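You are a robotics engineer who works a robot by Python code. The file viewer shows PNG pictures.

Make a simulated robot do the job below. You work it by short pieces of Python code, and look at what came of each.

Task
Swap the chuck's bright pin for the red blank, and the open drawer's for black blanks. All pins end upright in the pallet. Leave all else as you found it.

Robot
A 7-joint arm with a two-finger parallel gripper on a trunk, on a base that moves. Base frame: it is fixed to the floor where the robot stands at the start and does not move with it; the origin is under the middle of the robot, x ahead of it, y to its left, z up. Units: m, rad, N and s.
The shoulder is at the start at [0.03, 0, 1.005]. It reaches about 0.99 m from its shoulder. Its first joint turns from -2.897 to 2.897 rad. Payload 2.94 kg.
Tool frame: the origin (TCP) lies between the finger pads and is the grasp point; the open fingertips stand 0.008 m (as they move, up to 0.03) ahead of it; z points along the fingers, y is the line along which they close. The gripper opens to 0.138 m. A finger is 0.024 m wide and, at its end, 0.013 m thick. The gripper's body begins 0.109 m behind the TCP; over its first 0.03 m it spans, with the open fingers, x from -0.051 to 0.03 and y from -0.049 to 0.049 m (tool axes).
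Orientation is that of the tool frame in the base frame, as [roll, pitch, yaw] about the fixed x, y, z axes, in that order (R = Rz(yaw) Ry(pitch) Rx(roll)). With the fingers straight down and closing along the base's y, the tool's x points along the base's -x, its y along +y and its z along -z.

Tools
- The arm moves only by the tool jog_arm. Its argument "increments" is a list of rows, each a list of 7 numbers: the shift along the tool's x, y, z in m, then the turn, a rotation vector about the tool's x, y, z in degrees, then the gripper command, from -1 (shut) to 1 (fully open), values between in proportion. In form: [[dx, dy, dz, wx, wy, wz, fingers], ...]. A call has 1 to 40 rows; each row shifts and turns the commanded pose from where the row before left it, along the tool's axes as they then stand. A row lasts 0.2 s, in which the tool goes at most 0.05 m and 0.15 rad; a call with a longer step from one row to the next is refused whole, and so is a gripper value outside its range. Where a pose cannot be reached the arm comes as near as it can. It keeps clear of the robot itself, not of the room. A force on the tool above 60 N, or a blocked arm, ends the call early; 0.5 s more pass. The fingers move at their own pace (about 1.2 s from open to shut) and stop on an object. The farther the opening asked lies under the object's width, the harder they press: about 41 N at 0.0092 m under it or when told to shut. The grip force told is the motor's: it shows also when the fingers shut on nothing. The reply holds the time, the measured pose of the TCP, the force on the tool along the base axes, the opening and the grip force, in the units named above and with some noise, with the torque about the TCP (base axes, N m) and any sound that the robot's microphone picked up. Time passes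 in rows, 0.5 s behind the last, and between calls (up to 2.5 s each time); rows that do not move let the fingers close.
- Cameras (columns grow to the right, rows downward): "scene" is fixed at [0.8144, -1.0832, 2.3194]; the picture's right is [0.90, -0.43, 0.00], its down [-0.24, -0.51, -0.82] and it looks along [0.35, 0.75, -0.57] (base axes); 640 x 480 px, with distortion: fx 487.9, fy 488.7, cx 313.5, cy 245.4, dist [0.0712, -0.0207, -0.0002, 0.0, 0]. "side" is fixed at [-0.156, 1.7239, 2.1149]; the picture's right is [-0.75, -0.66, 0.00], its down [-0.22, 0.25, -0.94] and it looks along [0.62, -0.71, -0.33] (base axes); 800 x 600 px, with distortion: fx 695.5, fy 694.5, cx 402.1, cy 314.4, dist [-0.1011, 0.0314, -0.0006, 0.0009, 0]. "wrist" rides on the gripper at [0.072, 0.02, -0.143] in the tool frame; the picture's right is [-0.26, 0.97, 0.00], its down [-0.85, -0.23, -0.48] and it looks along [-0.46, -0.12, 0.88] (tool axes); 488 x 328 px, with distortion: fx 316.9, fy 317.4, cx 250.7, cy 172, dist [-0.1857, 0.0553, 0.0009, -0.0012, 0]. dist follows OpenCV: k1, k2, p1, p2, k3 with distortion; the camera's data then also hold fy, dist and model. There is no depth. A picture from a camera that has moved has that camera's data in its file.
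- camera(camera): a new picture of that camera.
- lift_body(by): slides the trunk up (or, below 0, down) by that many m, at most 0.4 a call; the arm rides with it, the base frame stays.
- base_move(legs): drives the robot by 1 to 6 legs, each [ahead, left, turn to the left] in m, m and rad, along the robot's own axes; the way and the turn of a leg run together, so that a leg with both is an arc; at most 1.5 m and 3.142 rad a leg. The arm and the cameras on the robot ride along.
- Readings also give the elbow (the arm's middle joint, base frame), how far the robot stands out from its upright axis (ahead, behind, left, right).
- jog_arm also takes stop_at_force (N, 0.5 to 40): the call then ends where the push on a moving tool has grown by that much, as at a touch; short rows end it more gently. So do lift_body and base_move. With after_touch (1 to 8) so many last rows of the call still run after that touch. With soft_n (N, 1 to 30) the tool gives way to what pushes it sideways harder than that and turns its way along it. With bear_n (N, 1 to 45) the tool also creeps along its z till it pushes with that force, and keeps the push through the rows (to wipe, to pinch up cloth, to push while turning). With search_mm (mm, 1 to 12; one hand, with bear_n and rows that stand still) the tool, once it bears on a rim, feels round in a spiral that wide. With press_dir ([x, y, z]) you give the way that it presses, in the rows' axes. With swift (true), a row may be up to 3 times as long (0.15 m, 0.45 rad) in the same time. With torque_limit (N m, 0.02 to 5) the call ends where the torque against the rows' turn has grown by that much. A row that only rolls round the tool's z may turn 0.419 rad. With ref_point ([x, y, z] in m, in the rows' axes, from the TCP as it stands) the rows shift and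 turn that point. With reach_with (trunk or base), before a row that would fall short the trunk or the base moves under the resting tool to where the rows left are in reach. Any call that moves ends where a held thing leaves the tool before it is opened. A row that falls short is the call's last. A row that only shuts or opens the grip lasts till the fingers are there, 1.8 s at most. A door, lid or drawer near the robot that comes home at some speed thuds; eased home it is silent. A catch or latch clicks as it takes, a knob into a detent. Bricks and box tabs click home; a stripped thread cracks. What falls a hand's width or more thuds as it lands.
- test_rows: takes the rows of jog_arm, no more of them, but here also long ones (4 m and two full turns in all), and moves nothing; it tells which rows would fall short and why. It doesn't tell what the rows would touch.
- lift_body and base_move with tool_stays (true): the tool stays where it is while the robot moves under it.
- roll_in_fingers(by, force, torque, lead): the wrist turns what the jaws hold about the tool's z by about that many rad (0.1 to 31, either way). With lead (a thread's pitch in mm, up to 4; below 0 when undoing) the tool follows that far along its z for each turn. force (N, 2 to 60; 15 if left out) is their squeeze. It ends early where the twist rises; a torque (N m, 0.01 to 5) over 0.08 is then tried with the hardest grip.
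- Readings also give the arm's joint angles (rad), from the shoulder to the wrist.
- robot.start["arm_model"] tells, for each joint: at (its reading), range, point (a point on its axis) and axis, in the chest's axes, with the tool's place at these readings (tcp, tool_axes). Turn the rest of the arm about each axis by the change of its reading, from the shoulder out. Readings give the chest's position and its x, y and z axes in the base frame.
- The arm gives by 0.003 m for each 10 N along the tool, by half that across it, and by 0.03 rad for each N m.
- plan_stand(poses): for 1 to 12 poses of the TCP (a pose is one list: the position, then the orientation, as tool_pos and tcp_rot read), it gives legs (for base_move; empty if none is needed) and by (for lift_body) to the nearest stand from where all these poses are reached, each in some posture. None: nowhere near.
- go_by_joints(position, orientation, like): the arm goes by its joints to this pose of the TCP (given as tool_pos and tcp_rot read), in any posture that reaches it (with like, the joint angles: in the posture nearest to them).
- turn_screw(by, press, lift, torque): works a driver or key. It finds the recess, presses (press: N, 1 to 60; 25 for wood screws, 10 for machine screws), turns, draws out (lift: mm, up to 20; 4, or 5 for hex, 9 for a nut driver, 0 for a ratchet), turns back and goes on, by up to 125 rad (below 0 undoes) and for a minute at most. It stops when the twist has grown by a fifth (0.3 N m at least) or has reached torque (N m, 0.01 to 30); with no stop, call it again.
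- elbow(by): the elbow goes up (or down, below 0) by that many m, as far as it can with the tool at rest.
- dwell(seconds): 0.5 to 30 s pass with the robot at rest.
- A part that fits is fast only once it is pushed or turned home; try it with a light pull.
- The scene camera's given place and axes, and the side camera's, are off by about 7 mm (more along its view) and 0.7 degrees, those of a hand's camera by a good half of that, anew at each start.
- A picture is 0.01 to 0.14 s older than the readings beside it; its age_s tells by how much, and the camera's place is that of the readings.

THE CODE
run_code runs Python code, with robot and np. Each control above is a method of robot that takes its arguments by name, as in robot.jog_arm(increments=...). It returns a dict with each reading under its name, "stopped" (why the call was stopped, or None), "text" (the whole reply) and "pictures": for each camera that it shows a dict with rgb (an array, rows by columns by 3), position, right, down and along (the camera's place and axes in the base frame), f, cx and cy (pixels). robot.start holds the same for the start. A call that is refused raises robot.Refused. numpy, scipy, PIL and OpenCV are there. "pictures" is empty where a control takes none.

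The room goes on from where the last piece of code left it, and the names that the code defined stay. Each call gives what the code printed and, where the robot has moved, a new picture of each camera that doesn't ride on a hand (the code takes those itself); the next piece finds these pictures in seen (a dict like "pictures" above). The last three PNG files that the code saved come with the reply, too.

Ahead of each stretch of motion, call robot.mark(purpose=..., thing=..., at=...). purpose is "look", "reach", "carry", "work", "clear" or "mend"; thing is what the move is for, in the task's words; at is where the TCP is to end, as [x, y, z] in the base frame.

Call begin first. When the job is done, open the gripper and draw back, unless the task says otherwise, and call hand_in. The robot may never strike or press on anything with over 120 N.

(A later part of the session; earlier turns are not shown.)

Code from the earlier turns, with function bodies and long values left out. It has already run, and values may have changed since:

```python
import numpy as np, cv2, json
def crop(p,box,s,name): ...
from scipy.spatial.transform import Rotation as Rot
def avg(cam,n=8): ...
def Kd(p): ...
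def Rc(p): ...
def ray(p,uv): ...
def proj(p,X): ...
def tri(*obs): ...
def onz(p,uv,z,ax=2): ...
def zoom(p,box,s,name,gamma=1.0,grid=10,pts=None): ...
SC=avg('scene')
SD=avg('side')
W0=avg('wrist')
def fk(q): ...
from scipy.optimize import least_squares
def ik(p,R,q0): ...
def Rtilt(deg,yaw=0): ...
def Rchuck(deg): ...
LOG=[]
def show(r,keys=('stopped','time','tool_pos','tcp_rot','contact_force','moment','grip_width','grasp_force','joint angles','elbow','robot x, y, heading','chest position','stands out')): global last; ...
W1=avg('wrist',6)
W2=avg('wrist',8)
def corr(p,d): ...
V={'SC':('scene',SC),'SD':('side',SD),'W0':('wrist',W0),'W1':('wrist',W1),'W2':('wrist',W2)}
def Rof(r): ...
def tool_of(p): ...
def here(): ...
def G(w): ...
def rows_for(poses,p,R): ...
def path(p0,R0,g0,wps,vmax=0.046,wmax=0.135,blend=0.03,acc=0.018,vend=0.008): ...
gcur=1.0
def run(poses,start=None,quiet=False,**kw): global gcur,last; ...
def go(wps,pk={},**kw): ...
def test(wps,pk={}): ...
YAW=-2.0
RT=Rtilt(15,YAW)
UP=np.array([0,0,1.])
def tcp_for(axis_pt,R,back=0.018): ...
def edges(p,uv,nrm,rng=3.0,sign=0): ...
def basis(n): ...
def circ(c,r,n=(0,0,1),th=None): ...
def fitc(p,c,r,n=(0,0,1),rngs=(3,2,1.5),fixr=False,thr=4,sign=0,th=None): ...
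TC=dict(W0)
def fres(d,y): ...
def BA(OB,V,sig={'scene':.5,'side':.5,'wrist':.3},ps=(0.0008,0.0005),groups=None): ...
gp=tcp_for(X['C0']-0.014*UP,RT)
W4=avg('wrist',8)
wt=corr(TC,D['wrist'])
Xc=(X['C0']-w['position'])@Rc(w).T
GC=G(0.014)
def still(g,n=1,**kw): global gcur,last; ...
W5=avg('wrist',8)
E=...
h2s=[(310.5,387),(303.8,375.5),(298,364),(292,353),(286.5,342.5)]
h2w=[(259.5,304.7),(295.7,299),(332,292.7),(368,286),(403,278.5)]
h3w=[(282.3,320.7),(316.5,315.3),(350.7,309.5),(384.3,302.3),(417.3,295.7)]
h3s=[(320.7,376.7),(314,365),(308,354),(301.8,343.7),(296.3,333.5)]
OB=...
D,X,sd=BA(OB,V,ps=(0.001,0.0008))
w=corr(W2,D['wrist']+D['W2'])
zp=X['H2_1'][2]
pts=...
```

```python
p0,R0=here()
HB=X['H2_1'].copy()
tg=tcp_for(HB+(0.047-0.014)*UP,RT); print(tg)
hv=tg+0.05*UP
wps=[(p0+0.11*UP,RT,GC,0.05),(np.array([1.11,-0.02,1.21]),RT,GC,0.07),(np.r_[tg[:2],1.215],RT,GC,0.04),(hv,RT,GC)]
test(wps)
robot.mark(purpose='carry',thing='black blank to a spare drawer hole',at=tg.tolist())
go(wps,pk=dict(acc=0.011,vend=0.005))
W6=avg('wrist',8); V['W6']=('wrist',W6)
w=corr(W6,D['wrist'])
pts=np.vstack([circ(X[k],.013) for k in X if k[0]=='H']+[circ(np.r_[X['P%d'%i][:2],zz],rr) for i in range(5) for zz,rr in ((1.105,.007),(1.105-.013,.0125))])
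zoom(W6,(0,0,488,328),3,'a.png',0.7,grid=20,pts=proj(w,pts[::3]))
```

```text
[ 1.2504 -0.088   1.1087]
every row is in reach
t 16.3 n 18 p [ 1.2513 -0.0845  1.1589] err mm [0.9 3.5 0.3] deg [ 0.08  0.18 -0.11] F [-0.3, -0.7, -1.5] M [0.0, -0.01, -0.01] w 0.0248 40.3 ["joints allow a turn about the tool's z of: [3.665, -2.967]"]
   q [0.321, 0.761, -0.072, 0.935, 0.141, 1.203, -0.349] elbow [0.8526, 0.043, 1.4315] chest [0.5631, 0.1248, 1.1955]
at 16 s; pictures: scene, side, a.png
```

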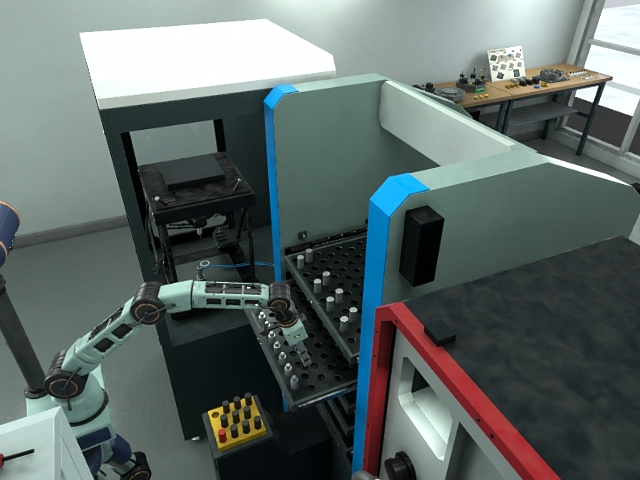

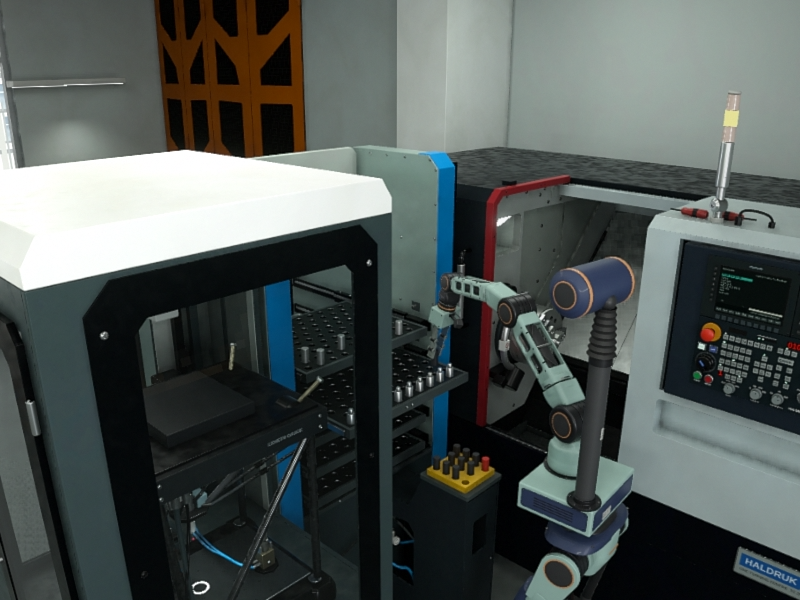

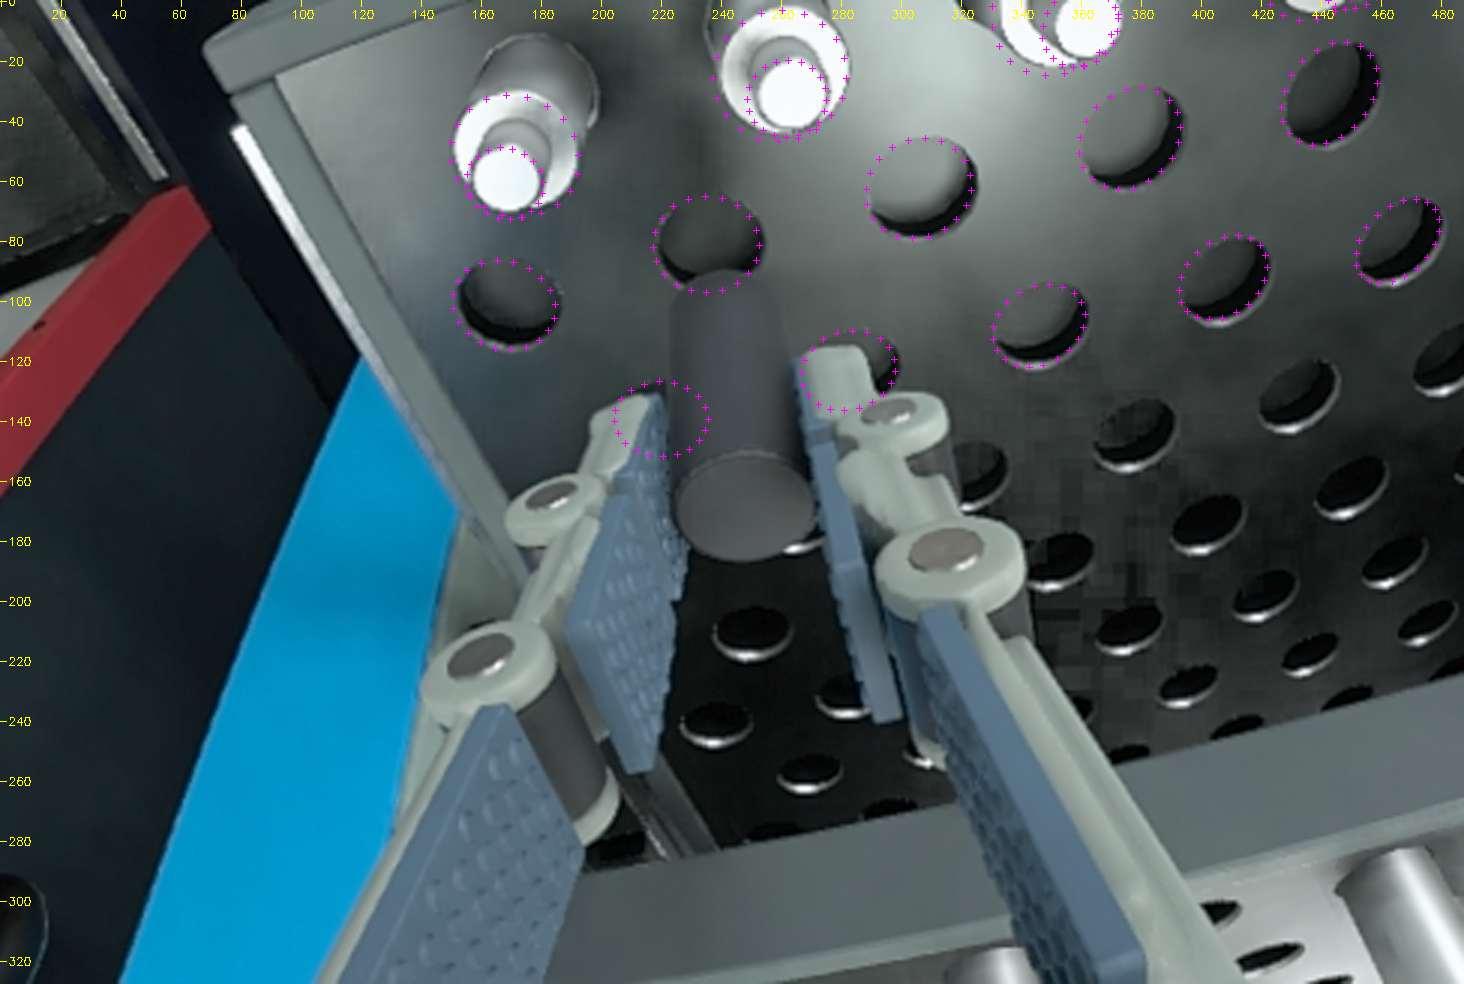

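```python
w=corr(W6,D['wrist']); E=[]; OB=[o for o in OB if o[0]!='W6']
X.setdefault('H2_5',X['H2_4'])
for k in ['H2_0','H2_1','H2_2','H2_3','H2_4','H3_2','H3_3','H3_4']:
    c,r,md,n,e=fitc(w,X[k]+[0,.001,0],0.013,rngs=(1.5,1.2),thr=3); E+=list(e); print(k,c,round(r,5),round(md,2),n,proj(w,c)); OB.append(('W6',k,tuple(proj(w,c)[0])))
for k,uv in dict(P0=(168.3,59),P1=(263.7,31.3)).items():
    c,r,md,n,e=fitc(w,onz(w,uv,1.105),0.0065,rngs=(1.5,1.2)); E+=list(e); print(k,c,round(r,5),round(md,2),n,proj(w,c)); OB.append(('W6',k,tuple(proj(w,c)[0])))
zoom(W6,(140,0,400,200),5,'a.png',0.7,pts=E)
zoom(W6,(205,55,285,195),8,'b.png',0.5)
D,X,sd=BA(OB,V,ps=(0.001,0.0008)); print(D['wrist'],D['W6'])
for k in X:
    if k[0] in 'HP' or k=='C0': print(k,X[k])
```

```text
H2_0 [ 1.253  -0.1401  1.0583] 0.01299 0.12 56 [[169.3893 100.2221]]
H2_1 [ 1.2552 -0.0868  1.0583] 0.01304 0.18 40 [[236.727   81.0903]]
H2_2 [ 1.2571 -0.0334  1.0583] 0.01327 0.28 43 [[307.6837  62.3629]]
H2_3 [1.2589 0.0192 1.0583] 0.01294 0.18 51 [[377.1424  45.7682]]
H2_4 [1.2609 0.0722 1.0583] 0.01279 0.16 57 [[443.853   31.5529]]
H3_2 [ 1.3049 -0.009   1.0583] 0.01288 0.15 48 [[347.1532 107.3489]]
H3_3 [1.307  0.0439 1.0583] 0.01273 0.13 51 [[408.5936  92.984 ]]
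H3_4 [1.3089 0.0969 1.0583] 0.01272 0.19 50 [[466.4399  79.8176]]
P0 [ 1.2078 -0.1123  1.105 ] 0.00594 0.09 53 [[168.2382  59.6581]]
P1 [ 1.2097 -0.0584  1.105 ] 0.0059 0.12 55 [[263.7221  31.1155]]
rms 0.7331734190150915 max 3.79663850327565 finger [0.0118 0.0072 0.028  0.0332 0.001 ]
[-0.0049 -0.0007  0.0001  0.0016  0.0008  0.0088] [ 0.0001  0.0003  0.0002 -0.0005  0.0002  0.    ]
C0 [0.9758 0.0901 0.8516]
H2_0 [ 1.2533 -0.141   1.058 ]
H2_1 [ 1.2554 -0.0875  1.058 ]
H2_2 [ 1.2572 -0.034   1.058 ]
H2_3 [1.259  0.0188 1.058 ]
H2_4 [1.2609 0.0719 1.058 ]
H3_0 [ 1.3014 -0.1165  1.058 ]
H3_1 [ 1.3032 -0.0629  1.058 ]
H3_2 [ 1.3052 -0.0095  1.058 ]
H3_3 [1.307  0.0436 1.058 ]
H3_4 [1.309  0.0966 1.058 ]
P0 [ 1.2077 -0.1127  1.1055]
P1 [ 1.2096 -0.059   1.1055]
P2 [ 1.2117 -0.0058  1.1055]
P3 [1.2135 0.0472 1.1055]
P4 [1.2154 0.1007 1.1054]
P5 [1.2181 0.155  1.1055]
P9 [1.2251 0.3683 1.1055]
at 16 s; pictures: a.png, b.png
```

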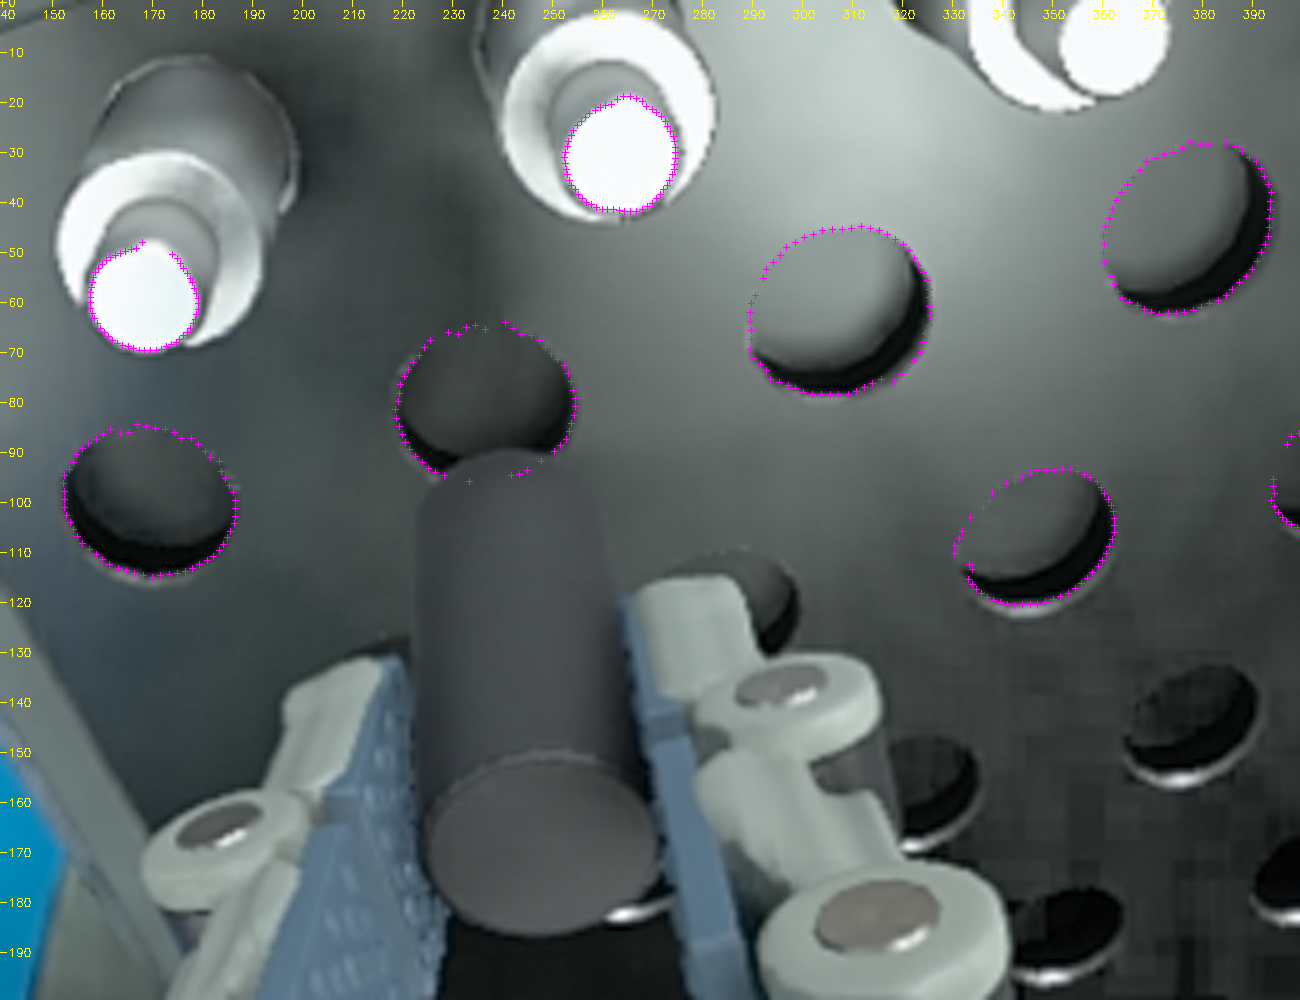

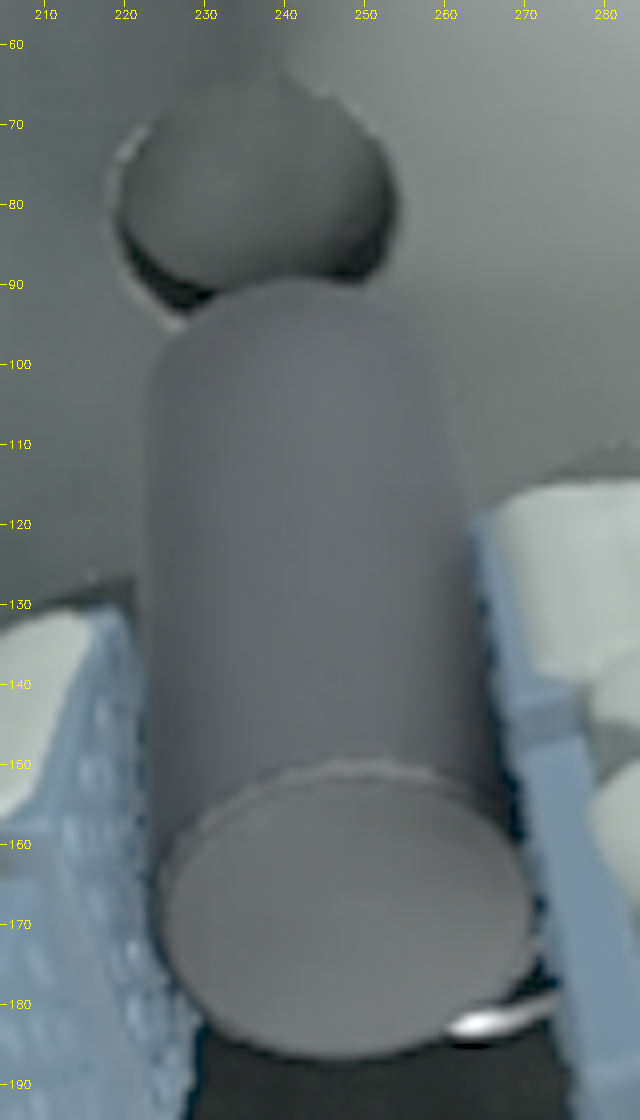

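```python
w5=corr(W5,D['wrist']+D['W4']); w6=corr(W6,D['wrist']+D['W6'])
top5=onz(w5,(246.8,169.4),X['C0'][2]); print(top5)
def to_cam(w,P): return (np.array(P)-w['position'])@Rc(w).T
def from_cam(w,P): return np.array(P)@Rc(w)+w['position']
topc=to_cam(w5,top5); axc=Rc(w5)@UP
top=from_cam(w6,topc); ax=axc@Rc(w6); print(top,ax,'hole',X['H2_1'])
for L in (0.055,0.058,0.06,0.062,0.065): print(L,proj(w6,circ(top-L*ax,.0125,ax))[:,1].min())
zoom(W6,(205,55,285,195),8,'b.png',0.5,pts=proj(w6,np.vstack([circ(top-.059*ax,.0125,ax),circ(top-.001*ax,.0125,ax),circ(X['H2_1'],.013)])))
# floor depth of the holes
zoom(W6,(280,20,400,130),8,'a.png',0.8,pts=proj(w6,np.vstack([circ(X[k]-dz*UP,.013) for k in ('H2_2','H2_3','H3_2') for dz in (0,)])))
```

```text
[0.9759 0.0901 0.8516]
[ 1.2553 -0.0857  1.1562] [ 0.0058 -0.0016  1.    ] hole [ 1.2554 -0.0875  1.058 ]
0.055 92.74557782760532
0.058 90.38007987878561
0.06 88.83590144058273
0.062 87.31726812208768
0.065 85.08592919383439
at 16 s; pictures: b.png, a.png
```

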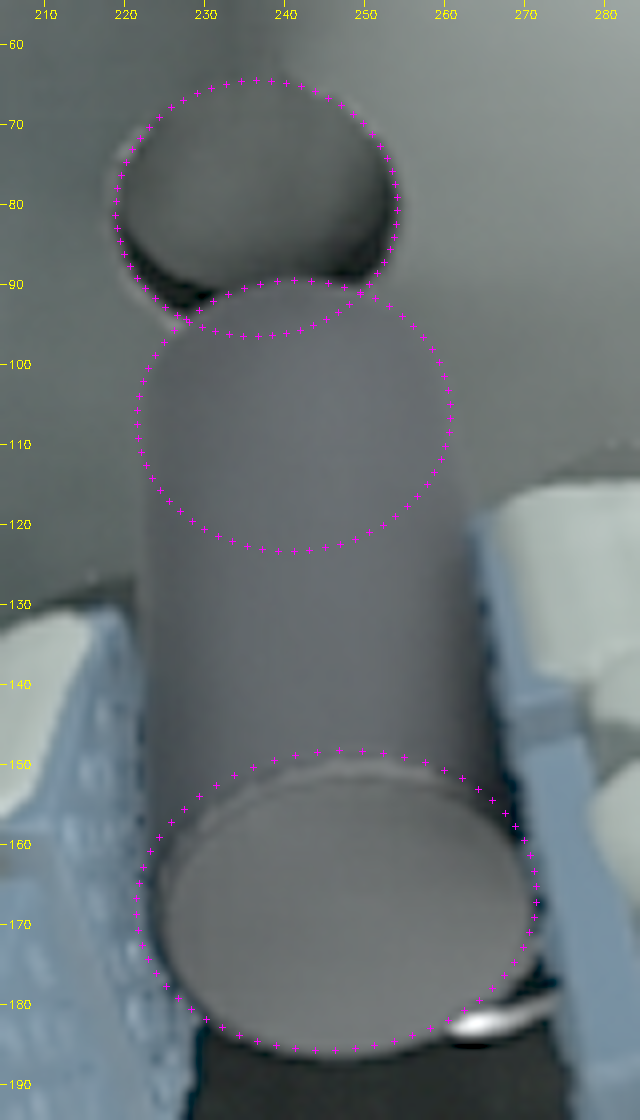

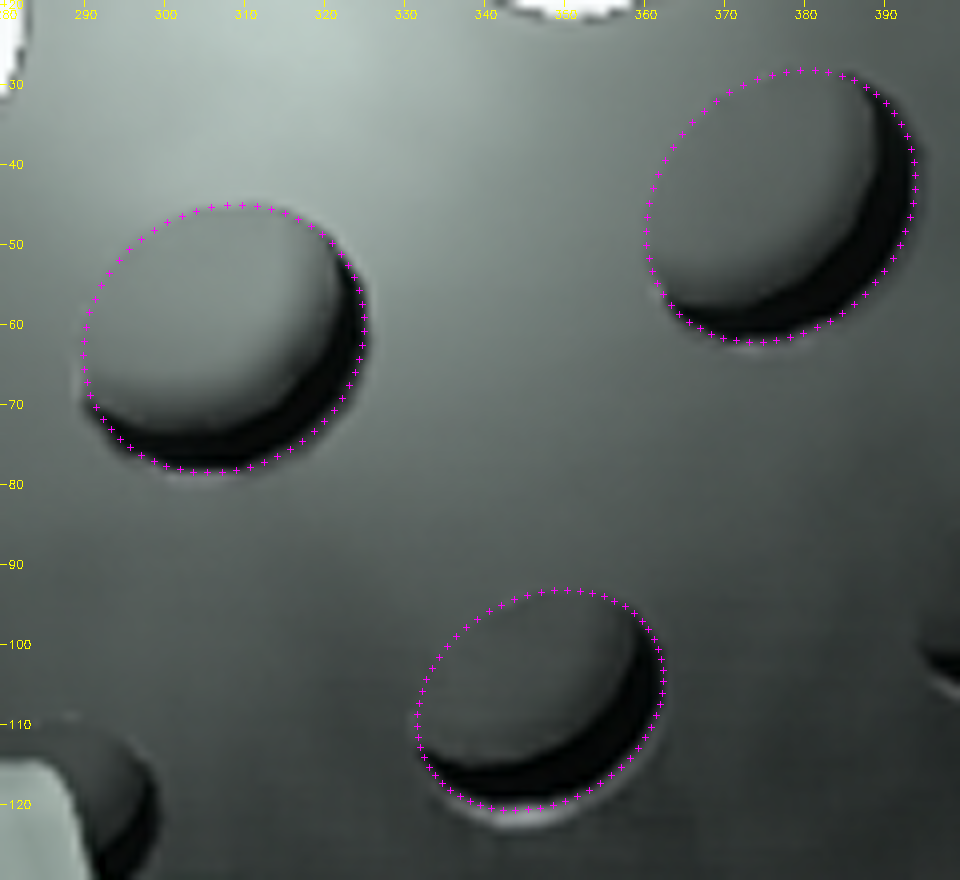

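```python
DEL=np.array([-0.007,0,0.002])
def rel(steps,g=None,**kw):
    """steps: cumulative world offsets from the present pose"""
    p,R=here(); g=gcur if g is None else g
    gs=g if hasattr(g,'__len__') else [g]*len(steps)
    return run([(p+np.array(s)-np.cross(DEL,s),R,gg) for s,gg in zip(steps,gs)],start=(p,R),quiet=True,**kw)
d=X['H2_1']-(top-0.06*ax); print(d)
zs=[-0.008,-0.018,-0.028,d[2]+0.003,d[2]-0.001,d[2]-0.005,d[2]-0.009,d[2]-0.0115,d[2]-0.013,d[2]-0.014]
robot.mark(purpose='carry',thing='black blank to a spare drawer hole',at=(here()[0]+d-0.013*UP).tolist())
rel([np.r_[d[:2]*min(1,(i+1)/2),z] for i,z in enumerate(zs)],stop_at_force=6)
W7=avg('wrist',8); V['W7']=('wrist',W7); w=corr(W7,D['wrist'])
print('top',from_cam(w,topc))
pts=np.vstack([circ(X[k],.013) for k in X if k[0]=='H']+[circ(from_cam(w,topc)-.001*UP,.0125)])
zoom(W7,(60,0,440,260),3,'a.png',0.7,grid=20,pts=proj(w,pts[::3]))
```

```text
[ 0.0005 -0.0019 -0.0382]
t 19.7 n 10 p [ 1.2531 -0.0874  1.1101] err mm [ 1.4 -1.4  3.4] deg [ 0.04 -0.11 -0.01] F [0.7, 0.1, 0.6] M [-0.01, -0.03, 0.03] w 0.0248 41.2 ["joints allow a turn about the tool's z of: [3.665, -2.967]", "stopped in row 10: the force on the tool changed by as much as was asked; the commanded pose now lies on the row's line, as far along as the tool got"]
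top [ 1.2571 -0.0881  1.1073]
at 20 s; pictures: scene, side, a.png
```

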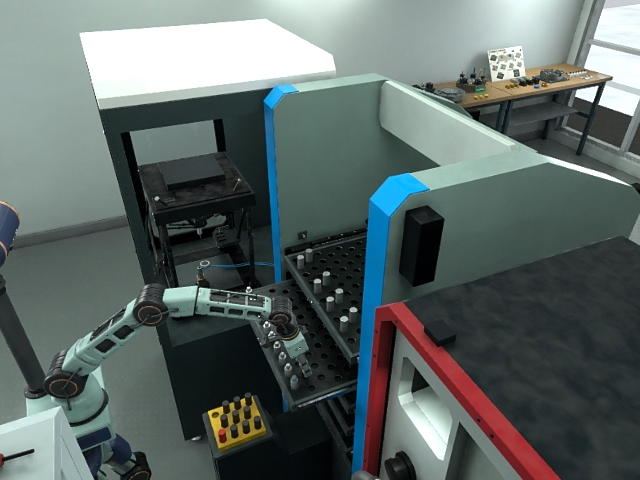

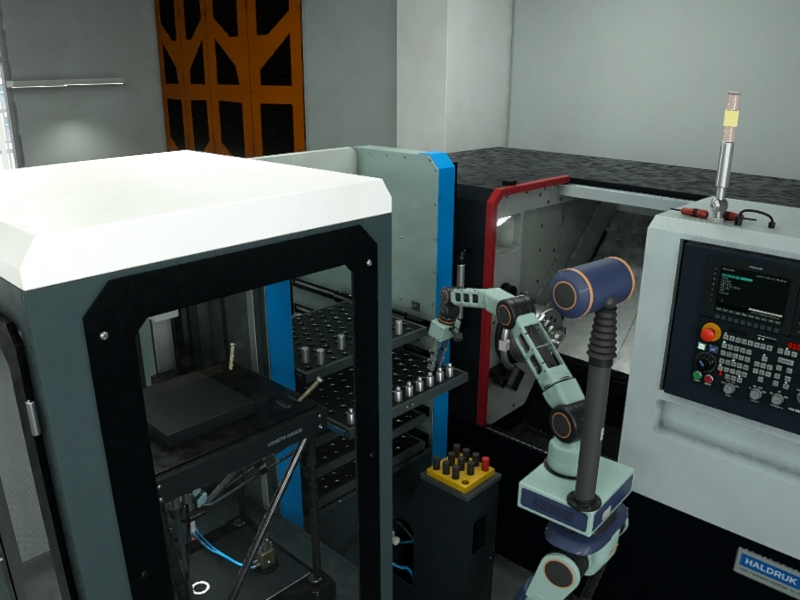

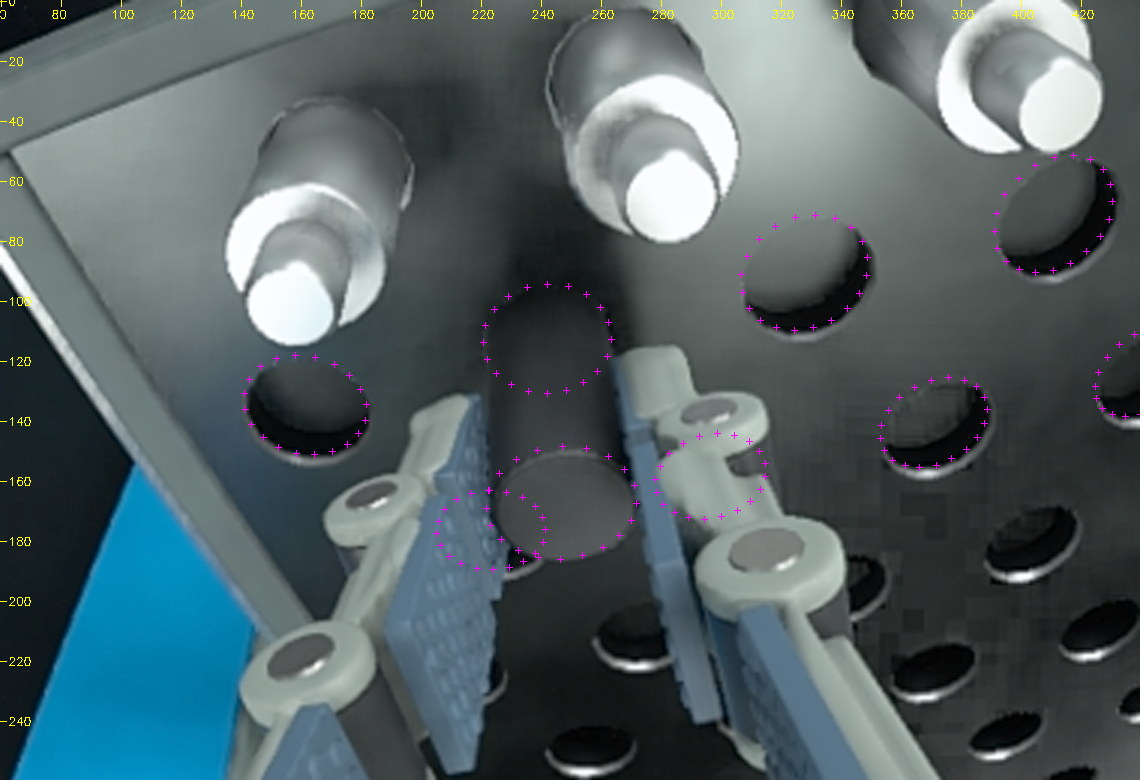

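```python
w=corr(W7,D['wrist']); E=[]; OB=[o for o in OB if o[0]!='W7']
for k in ['H2_0','H2_2','H2_3','H3_2']:
    c,r,md,n,e=fitc(w,X[k]+[0.0004,.0003,0],0.013,rngs=(1.5,1.2),thr=3); E+=list(e); print(k,c,round(r,5),round(md,2),n,proj(w,c)); OB.append(('W7',k,tuple(proj(w,c)[0])))
for k,uv in dict(P0=(156.3,101),P1=(283.7,65),P2=(413,34.5)).items():
    c,r,md,n,e=fitc(w,onz(w,uv,1.105),0.006,rngs=(1.5,1.2)); E+=list(e); print(k,c,round(r,5),round(md,2),n,proj(w,c)); OB.append(('W7',k,tuple(proj(w,c)[0])))
D,X,sd=BA(OB,V,ps=(0.001,0.0008)); print(D['wrist'],D['W6'],D['W7'])
for k in ['C0','H2_1','P0','P1','P2']: print(k,X[k])
for v in ('W6','W7'): print(from_cam(corr(V[v][1],D['wrist']+D[v]),topc),from_cam(corr(V[v][1],D['wrist']),topc))
print(last['tool_pos'],LOG[-2][3]['tool_pos'])
for t,p,R,r in LOG: print(t,((np.array(r['tool_pos'])-p)*1e3).round(1),np.degrees(Rot.from_matrix(Rof(r)@R.T).as_rotvec()).round(2),((fk(np.array(r['joint angles']))[0]@np.array(r['chest axes'])+np.array(r['chest position'])-p)*1e3).round(1))
sdc=corr(SD,D['side']); scc=corr(SC,D['scene'])
print('knob',*tri((scc,(392,468)),(sdc,(513.5,291.5))))
print('tube end',*tri((scc,(363,477)),(sdc,(520,299))))
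print('red',*tri((scc,(375.3,307.5)),(sdc,(487,201))),*tri((scc,(389,304.7)),(sdc,(494,189))))
w2=corr(W2,D['wrist']+D['W2']); w1=corr(W1,D['wrist']); w0=corr(W0,D['wrist'])
print('red bottom',*tri((w2,(149,211)),(sdc,(481,426))))
print('door corner',*tri((w1,(200.5,186)),(w0,(188.5,234)),(sdc,(613,484))))
zoom(W2,(0,215,70,328),9,'a.png',0.7)
```

```text
H2_0 [ 1.2544 -0.1408  1.058 ] 0.01301 0.16 58 [[162.2831 136.4249]]
H2_2 [ 1.2582 -0.0336  1.058 ] 0.01307 0.16 46 [[328.6608  92.4251]]
H2_3 [1.2602 0.0199 1.058 ] 0.01297 0.2 51 [[412.4565  72.9123]]
H3_2 [ 1.3068 -0.0086  1.058 ] 0.01288 0.2 48 [[372.1579 142.298 ]]
P0 [ 1.2092 -0.1132  1.105 ] 0.00604 0.06 52 [[156.3532 102.3495]]
P1 [ 1.2111 -0.0583  1.105 ] 0.00603 0.08 54 [[283.2009  66.3713]]
P2 [ 1.2131 -0.0036  1.105 ] 0.00601 0.08 55 [[413.1235  35.9585]]
rms 0.7350737304604429 max 3.81305229074935 finger [0.0118 0.0072 0.028  0.0332 0.001 ]
[-0.0042 -0.0009  0.0003  0.0015  0.0006  0.0089] [-0.0001  0.0001  0.0003 -0.0003  0.0005 -0.0001] [ 0.0003 -0.0001 -0.0001 -0.0005 -0.0008  0.0004]
C0 [0.976  0.0902 0.8518]
H2_1 [ 1.2556 -0.0873  1.0583]
P0 [ 1.2078 -0.1126  1.1061]
P1 [ 1.2097 -0.0588  1.1061]
P2 [ 1.2117 -0.005   1.1061]
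[ 1.2554 -0.0856  1.1565] [ 1.2553 -0.0852  1.1561]
[ 1.2567 -0.0884  1.1064] [ 1.2571 -0.0881  1.1073]
[1.2535, -0.0873, 1.109] [1.252, -0.0846, 1.1592]
9.9 [1.6 0.6 0.2] [-0.05 -0.06 -0.09] [0.5 0.2 2. ]
11.3 [ 0.9  0.6 -0.1] [ 0.12  0.01 -0.14] [0.1 0.6 1. ]
12.1 [ 0.9  0.5 -0.1] [ 0.11  0.04 -0.13] [0.7 0.7 1.6]
16.3 [ 0.7 -0.1  0.3] [ 0.12 -0.09 -0.05] [-0.  -1.   1.4]
19.7 [ 0.4  0.1 -1.1] [ 0.08 -0.03 -0.04] [-1.1 -0.8 -1. ]
knob [ 1.2514 -0.5774  1.2574] [0.004642306444521015, 0.004642306444520956]
tube end [ 1.1957 -0.5533  1.2391] [0.00416585881949575, 0.004165858819495974]
red [ 1.2824 -0.4263  1.6285] [0.01161066255655074, 0.011610662556550704] [ 1.284  -0.4697  1.6687] [0.010256576691859016, 0.010256576691859143]
red bottom [ 1.2727 -0.4346  0.6942] [0.000946882488458946, 0.0009468824884590682]
door corner [ 0.6698 -0.4148  0.6808] [0.00025633010639428074, 0.0006969018664948153, 0.0007068283252710501]
at 20 s; pictures: a.png
```

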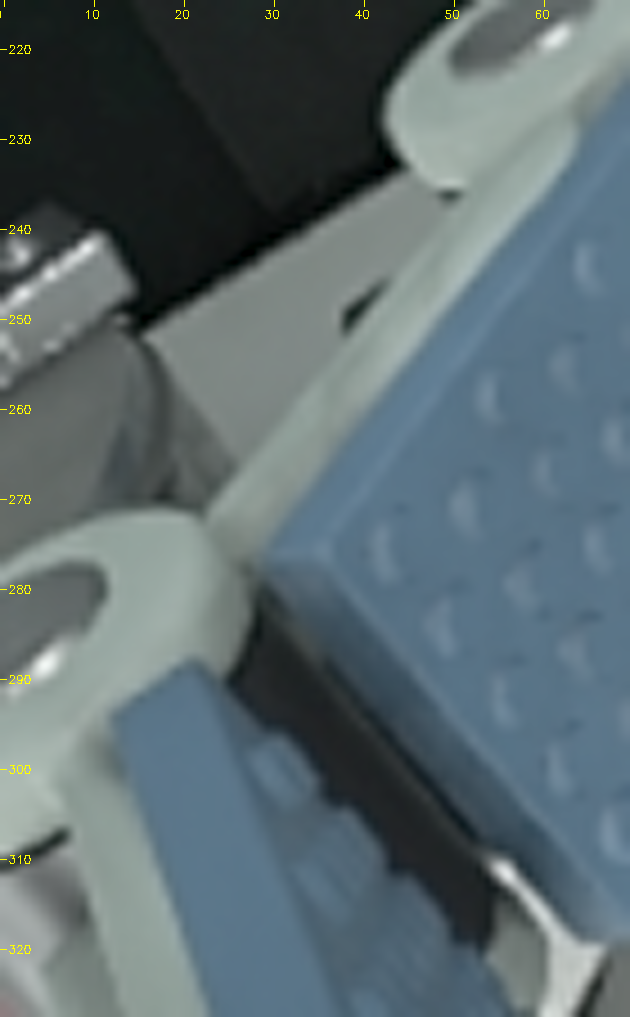

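```python
EX=np.array([np.cos(np.radians(YAW)),np.sin(np.radians(YAW)),0]); EY=np.cross(UP,EX)
rim_s=[(527.2,342),(528,335),(531,327),(535,321),(541,314),(547,309.8),(552,308.5),(559.5,315),(561.5,324),(528,352),(530.5,361),(534,366),(546,365),(554,354)]
rim_w=[(15.5,252),(17.8,257),(18.3,262),(17,268)]
def f(x):
    c=x[:3]; r=[]
    for p,pts in ((sdc,rim_s),(w2,rim_w)):
        C=proj(p,circ(c,x[3],EX,np.linspace(0,2*np.pi,2000)))
        r+=[np.min(np.linalg.norm(C-np.array(u),axis=1)) for u in pts]
    return np.array(r)
s=least_squares(f,[1.15,-0.68,1.06,0.127],x_scale=.01,diff_step=1e-4); print(s.x,s.fun.round(1))
CF=s.x[:3].copy()
for L in (0.04,0.05,0.06,0.07,0.08,0.09): print(L,proj(sdc,CF-L*EX))
zoom(SD,(510,295,580,380),12,'a.png',0.9,pts=proj(sdc,np.vstack([circ(CF,s.x[3],EX),[CF]])))
```

```text
[ 1.1504 -0.6872  1.0468  0.1289] [0.5 1.2 1.  0.1 0.6 0.9 0.4 0.3 0.7 0.9 1.7 1.3 0.9 0.6 0.4 0.1 0.6 0.9]
0.04 [[552.7693 340.7015]]
0.05 [[554.8681 341.3304]]
0.06 [[556.9756 341.962 ]]
0.07 [[559.0918 342.5961]]
0.08 [[561.2167 343.233 ]]
0.09 [[563.3505 343.8724]]
at 20 s; pictures: a.png
```

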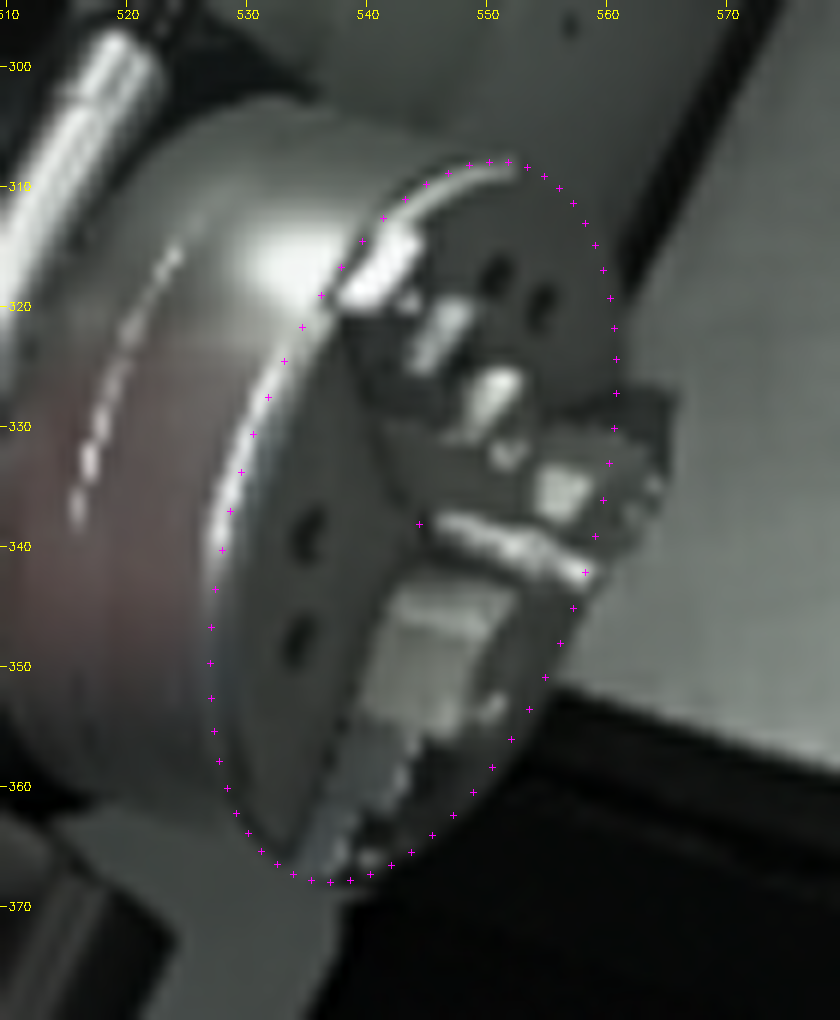

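```python
def Rch(th,ph,ex=None):
    ex=EX if ex is None else ex; ey=np.cross(UP,ex); ey/=np.linalg.norm(ey); ez=np.cross(ex,ey)
    t,f=np.radians([th,ph]); u=np.cos(f)*ey+np.sin(f)*ez; z=np.cos(t)*ex-np.sin(t)*u; x=np.sin(t)*ex+np.cos(t)*u; return np.c_[x,np.cross(z,x),z]
CH=np.array(last['chest position']); CA=np.array(last['chest axes']).T
def ikw(p,R,q0,dz=0,dxy=(0,0)):
    ch=CH+[dxy[0],dxy[1],dz]; q,e=ik(CA.T@(p-ch),CA.T@R,np.array(q0,float)); return q.round(2),round(e,2)
gpt=CF-0.048*EX
for dz in (0,0.038,-0.12):
  for th in (35,40,45,50):
    R=Rch(th,10); print(dz,th,'chuck',*ikw(gpt-0.02*R[:,2],R,[1.1,1.2,0.2,1,0,-.6,1.2],dz))
    for k,yw in (('C0',0),('C0',28),('A0',15)):
        R=Rtilt(th,yw); print('     ',k,yw,[ikw(X[k]-0.018*UP+h*UP-0.02*R[:,2],R,[0.6,.7,0.1,2.4,0,-.5,0],dz) for h in (0,0.068)])
```

```text
0 35 chuck [ 1.14  1.5  -0.17  0.49 -0.95 -0.63  2.7 ] 0.0
      C0 0 [(array([ 0.31,  0.82,  0.12,  2.57, -0.07, -0.82, -0.17]), np.float64(1.57)), (array([ 0.05,  0.52, -0.13,  2.57, -0.32, -0.5 ,  0.19]), np.float64(3.56))]
      C0 28 [(array([ 0.64,  0.8 ,  0.17,  2.5 , -0.71, -0.62, -0.34]), np.float64(0.0)), (array([ 0.78,  0.56,  0.33,  2.57, -0.86, -0.45, -0.14]), np.float64(0.04))]
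      A0 15 [(array([ 0.85,  0.8 ,  0.12,  2.43, -0.84, -0.59, -0.2 ]), np.float64(0.0)), (array([ 0.92,  0.56,  0.21,  2.49, -1.05, -0.46,  0.06]), np.float64(0.0))]
0 40 chuck [ 1.17  1.42  0.09  0.66 -0.91 -0.52  2.39] 0.0
      C0 0 [(array([ 0.52,  0.94,  0.28,  2.57, -0.05, -0.98, -0.38]), np.float64(2.47)), (array([ 0.23,  0.58,  0.02,  2.57, -0.23, -0.62,  0.02]), np.float64(5.01))]
      C0 28 [(array([ 0.68,  0.86,  0.14,  2.51, -0.78, -0.75, -0.36]), np.float64(0.0)), (array([ 0.88,  0.63,  0.35,  2.57, -0.9 , -0.53, -0.21]), np.float64(0.63))]
      A0 15 [(array([ 0.85,  0.85,  0.07,  2.44, -0.89, -0.74, -0.22]), np.float64(0.0)), (array([ 0.9 ,  0.6 ,  0.12,  2.51, -1.04, -0.63, -0.01]), np.float64(0.0))]
0 45 chuck [ 1.25  1.39  0.38  0.75 -0.74 -0.41  1.96] 0.0
      C0 0 [(array([ 0.79,  1.14,  0.44,  2.57, -0.1 , -1.14, -0.65]), np.float64(2.93)), (array([ 0.44,  0.69,  0.19,  2.57, -0.19, -0.77, -0.16]), np.float64(6.25))]
      C0 28 [(array([ 0.71,  0.93,  0.1 ,  2.51, -0.85, -0.88, -0.39]), np.float64(0.0)), (array([ 1.  ,  0.72,  0.39,  2.57, -0.93, -0.61, -0.31]), np.float64(0.94))]
      A0 15 [(array([ 0.87,  0.91,  0.03,  2.44, -0.93, -0.88, -0.25]), np.float64(0.0)), (array([ 0.91,  0.66,  0.06,  2.52, -1.05, -0.77, -0.08]), np.float64(0.0))]
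0 50 chuck [ 1.24  1.37  0.45  0.81 -0.4  -0.4   1.59] 0.0
      C0 0 [(array([ 1.05,  1.37,  0.53,  2.57, -0.24, -1.26, -0.93]), np.float64(2.83)), (array([ 0.73,  0.89,  0.37,  2.57, -0.23, -0.99, -0.41]), np.float64(7.05))]
      C0 28 [(array([ 0.75,  1.  ,  0.08,  2.5 , -0.92, -0.99, -0.42]), np.float64(0.0)), (array([ 1.11,  0.81,  0.42,  2.57, -0.98, -0.68, -0.41]), np.float64(0.94))]
      A0 15 [(array([ 0.9 ,  0.98, -0.  ,  2.43, -0.98, -1.  , -0.28]), np.float64(0.0)), (array([ 0.93,  0.73,  0.02,  2.53, -1.07, -0.91, -0.14]), np.float64(0.0))]
0.038 35 chuck [ 1.13  1.67 -0.31  0.27 -0.88 -0.61  2.8 ] 0.0
      C0 0 [(array([ 0.34,  0.97,  0.14,  2.55, -0.06, -0.97, -0.23]), np.float64(0.0)), (array([ 0.17,  0.68, -0.01,  2.57, -0.17, -0.68, -0.01]), np.float64(2.68))]
      C0 28 [(array([ 0.6 ,  0.94,  0.12,  2.45, -0.67, -0.7 , -0.4 ]), np.float64(0.0)), (array([ 0.7 ,  0.69,  0.23,  2.54, -0.75, -0.55, -0.28]), np.float64(0.0))]
      A0 15 [(array([ 0.8 ,  0.92,  0.07,  2.38, -0.79, -0.66, -0.27]), np.float64(0.0)), (array([ 0.89,  0.69,  0.17,  2.46, -0.9 , -0.52, -0.12]), np.float64(0.0))]
0.038 40 chuck [ 1.15  1.52  0.03  0.56 -0.86 -0.54  2.42] 0.0
      C0 0 [(array([ 0.48,  1.08,  0.23,  2.57, -0.08, -1.14, -0.37]), np.float64(0.21)), (array([ 0.38,  0.78,  0.16,  2.57, -0.11, -0.82, -0.2 ]), np.float64(3.86))]
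      C0 28 [(array([ 0.64,  1.  ,  0.1 ,  2.45, -0.75, -0.82, -0.41]), np.float64(0.0)), (array([ 0.71,  0.75,  0.18,  2.55, -0.82, -0.69, -0.3 ]), np.float64(0.0))]
      A0 15 [(array([ 0.82,  0.98,  0.03,  2.38, -0.84, -0.8 , -0.28]), np.float64(0.0)), (array([ 0.88,  0.74,  0.09,  2.48, -0.94, -0.68, -0.15]), np.float64(0.0))]
0.038 45 chuck [ 1.2   1.47  0.28  0.68 -0.72 -0.45  2.03] 0.0
      C0 0 [(array([ 0.65,  1.21,  0.31,  2.57, -0.15, -1.28, -0.54]), np.float64(0.33)), (array([ 0.64,  0.95,  0.35,  2.57, -0.11, -1.01, -0.44]), np.float64(4.67))]
      C0 28 [(array([ 0.68,  1.06,  0.07,  2.44, -0.82, -0.94, -0.44]), np.float64(0.0)), (array([ 0.74,  0.82,  0.13,  2.55, -0.88, -0.83, -0.34]), np.float64(0.0))]
      A0 15 [(array([ 0.85,  1.04,  0.  ,  2.37, -0.9 , -0.93, -0.3 ]), np.float64(0.0)), (array([ 0.89,  0.8 ,  0.05,  2.48, -0.97, -0.83, -0.19]), np.float64(0.0))]
0.038 50 chuck [ 1.21  1.45  0.39  0.74 -0.44 -0.42  1.66] 0.0
      C0 0 [(array([ 0.4 ,  1.25,  0.11,  2.57, -0.2 , -1.49, -0.3 ]), np.float64(0.0)), (array([ 0.95,  1.21,  0.51,  2.57, -0.21, -1.18, -0.76]), np.float64(4.9))]
      C0 28 [(array([ 0.72,  1.13,  0.05,  2.42, -0.9 , -1.05, -0.46]), np.float64(0.0)), (array([ 0.77,  0.89,  0.1 ,  2.55, -0.94, -0.95, -0.37]), np.float64(0.0))]
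      A0 15 [(array([ 0.88,  1.11, -0.02,  2.36, -0.95, -1.05, -0.33]), np.float64(0.0)), (array([ 0.92,  0.87,  0.01,  2.48, -1.01, -0.96, -0.23]), np.float64(0.0))]
-0.12 35 chuck [ 1.12  1.26 -0.17  0.65 -1.1  -0.61  2.86] 0.0
      C0 0 [(array([ 0.05,  0.29, -0.14,  2.57, -0.53, -0.27,  0.38]), np.float64(3.87)), (array([ 0.95,  0.02,  0.78,  2.57, -1.86, -0.09,  1.72]), np.float64(2.96))]
      C0 28 [(array([ 1.01,  0.39,  0.58,  2.57, -1.24, -0.31,  0.29]), np.float64(0.47)), (array([ 1.81,  0.52,  1.5 ,  2.56, -0.39,  0.14, -0.53]), np.float64(0.0))]
      A0 15 [(array([ 0.76,  0.36,  0.04,  2.51, -1.39, -0.49,  0.48]), np.float64(0.0)), (array([ 0.59,  0.14, -0.14,  2.48, -1.82, -0.53,  0.99]), np.float64(0.0))]
-0.12 40 chuck [ 1.18  1.19  0.11  0.77 -1.08 -0.44  2.58] 0.0
      C0 0 [(array([ 0.17,  0.33, -0.04,  2.57, -0.42, -0.36,  0.24]), np.float64(5.56)), (array([ 0.94,  0.04,  0.75,  2.57, -1.19, -0.1 ,  1.02]), np.float64(4.78))]
      C0 28 [(array([ 1.11,  0.46,  0.61,  2.57, -1.19, -0.37,  0.15]), np.float64(1.29)), (array([ 1.15,  0.15,  0.65,  2.57, -1.7 , -0.49,  0.8 ]), np.float64(0.94))]
      A0 15 [(array([ 0.84,  0.4 ,  0.05,  2.54, -1.27, -0.6 ,  0.29]), np.float64(0.0)), (array([ 0.69,  0.16, -0.09,  2.53, -1.64, -0.6 ,  0.75]), np.float64(0.0))]
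-0.12 45 chuck [ 1.44  1.31  0.95  0.84 -0.49 -0.14  1.24] 0.0
      C0 0 [(array([ 0.33,  0.38,  0.09,  2.57, -0.36, -0.46,  0.12]), np.float64(7.14)), (array([ 0.81,  0.07,  0.59,  2.57, -0.84, -0.16,  0.65]), np.float64(6.57))]
      C0 28 [(array([ 1.2 ,  0.55,  0.62,  2.57, -1.18, -0.45,  0.02]), np.float64(1.89)), (array([ 1.31,  0.24,  0.74,  2.57, -1.62, -0.52,  0.63]), np.float64(1.86))]
      A0 15 [(array([ 0.88,  0.46,  0.04,  2.56, -1.21, -0.72,  0.16]), np.float64(0.0)), (array([ 0.77,  0.2 , -0.07,  2.56, -1.5 , -0.7 ,  0.55]), np.float64(0.0))]
-0.12 50 chuck [ 1.3   1.18  0.57  0.88 -0.25 -0.25  1.38] 0.0
      C0 0 [(array([ 0.51,  0.48,  0.21,  2.57, -0.36, -0.61, -0.01]), np.float64(8.55)), (array([ 0.78,  0.11,  0.53,  2.57, -0.71, -0.25,  0.47]), np.float64(8.3))]
      C0 28 [(array([ 1.28,  0.65,  0.63,  2.57, -1.19, -0.52, -0.11]), np.float64(2.22)), (array([ 1.4 ,  0.35,  0.78,  2.57, -1.57, -0.56,  0.47]), np.float64(2.59))]
      A0 15 [(array([ 1.19,  0.55,  0.29,  2.57, -1.18, -0.72, -0.02]), np.float64(0.18)), (array([ 1.41,  0.31,  0.53,  2.57, -1.46, -0.64,  0.39]), np.float64(0.56))]
at 20 s; pictures: none, as the robot has not moved
```

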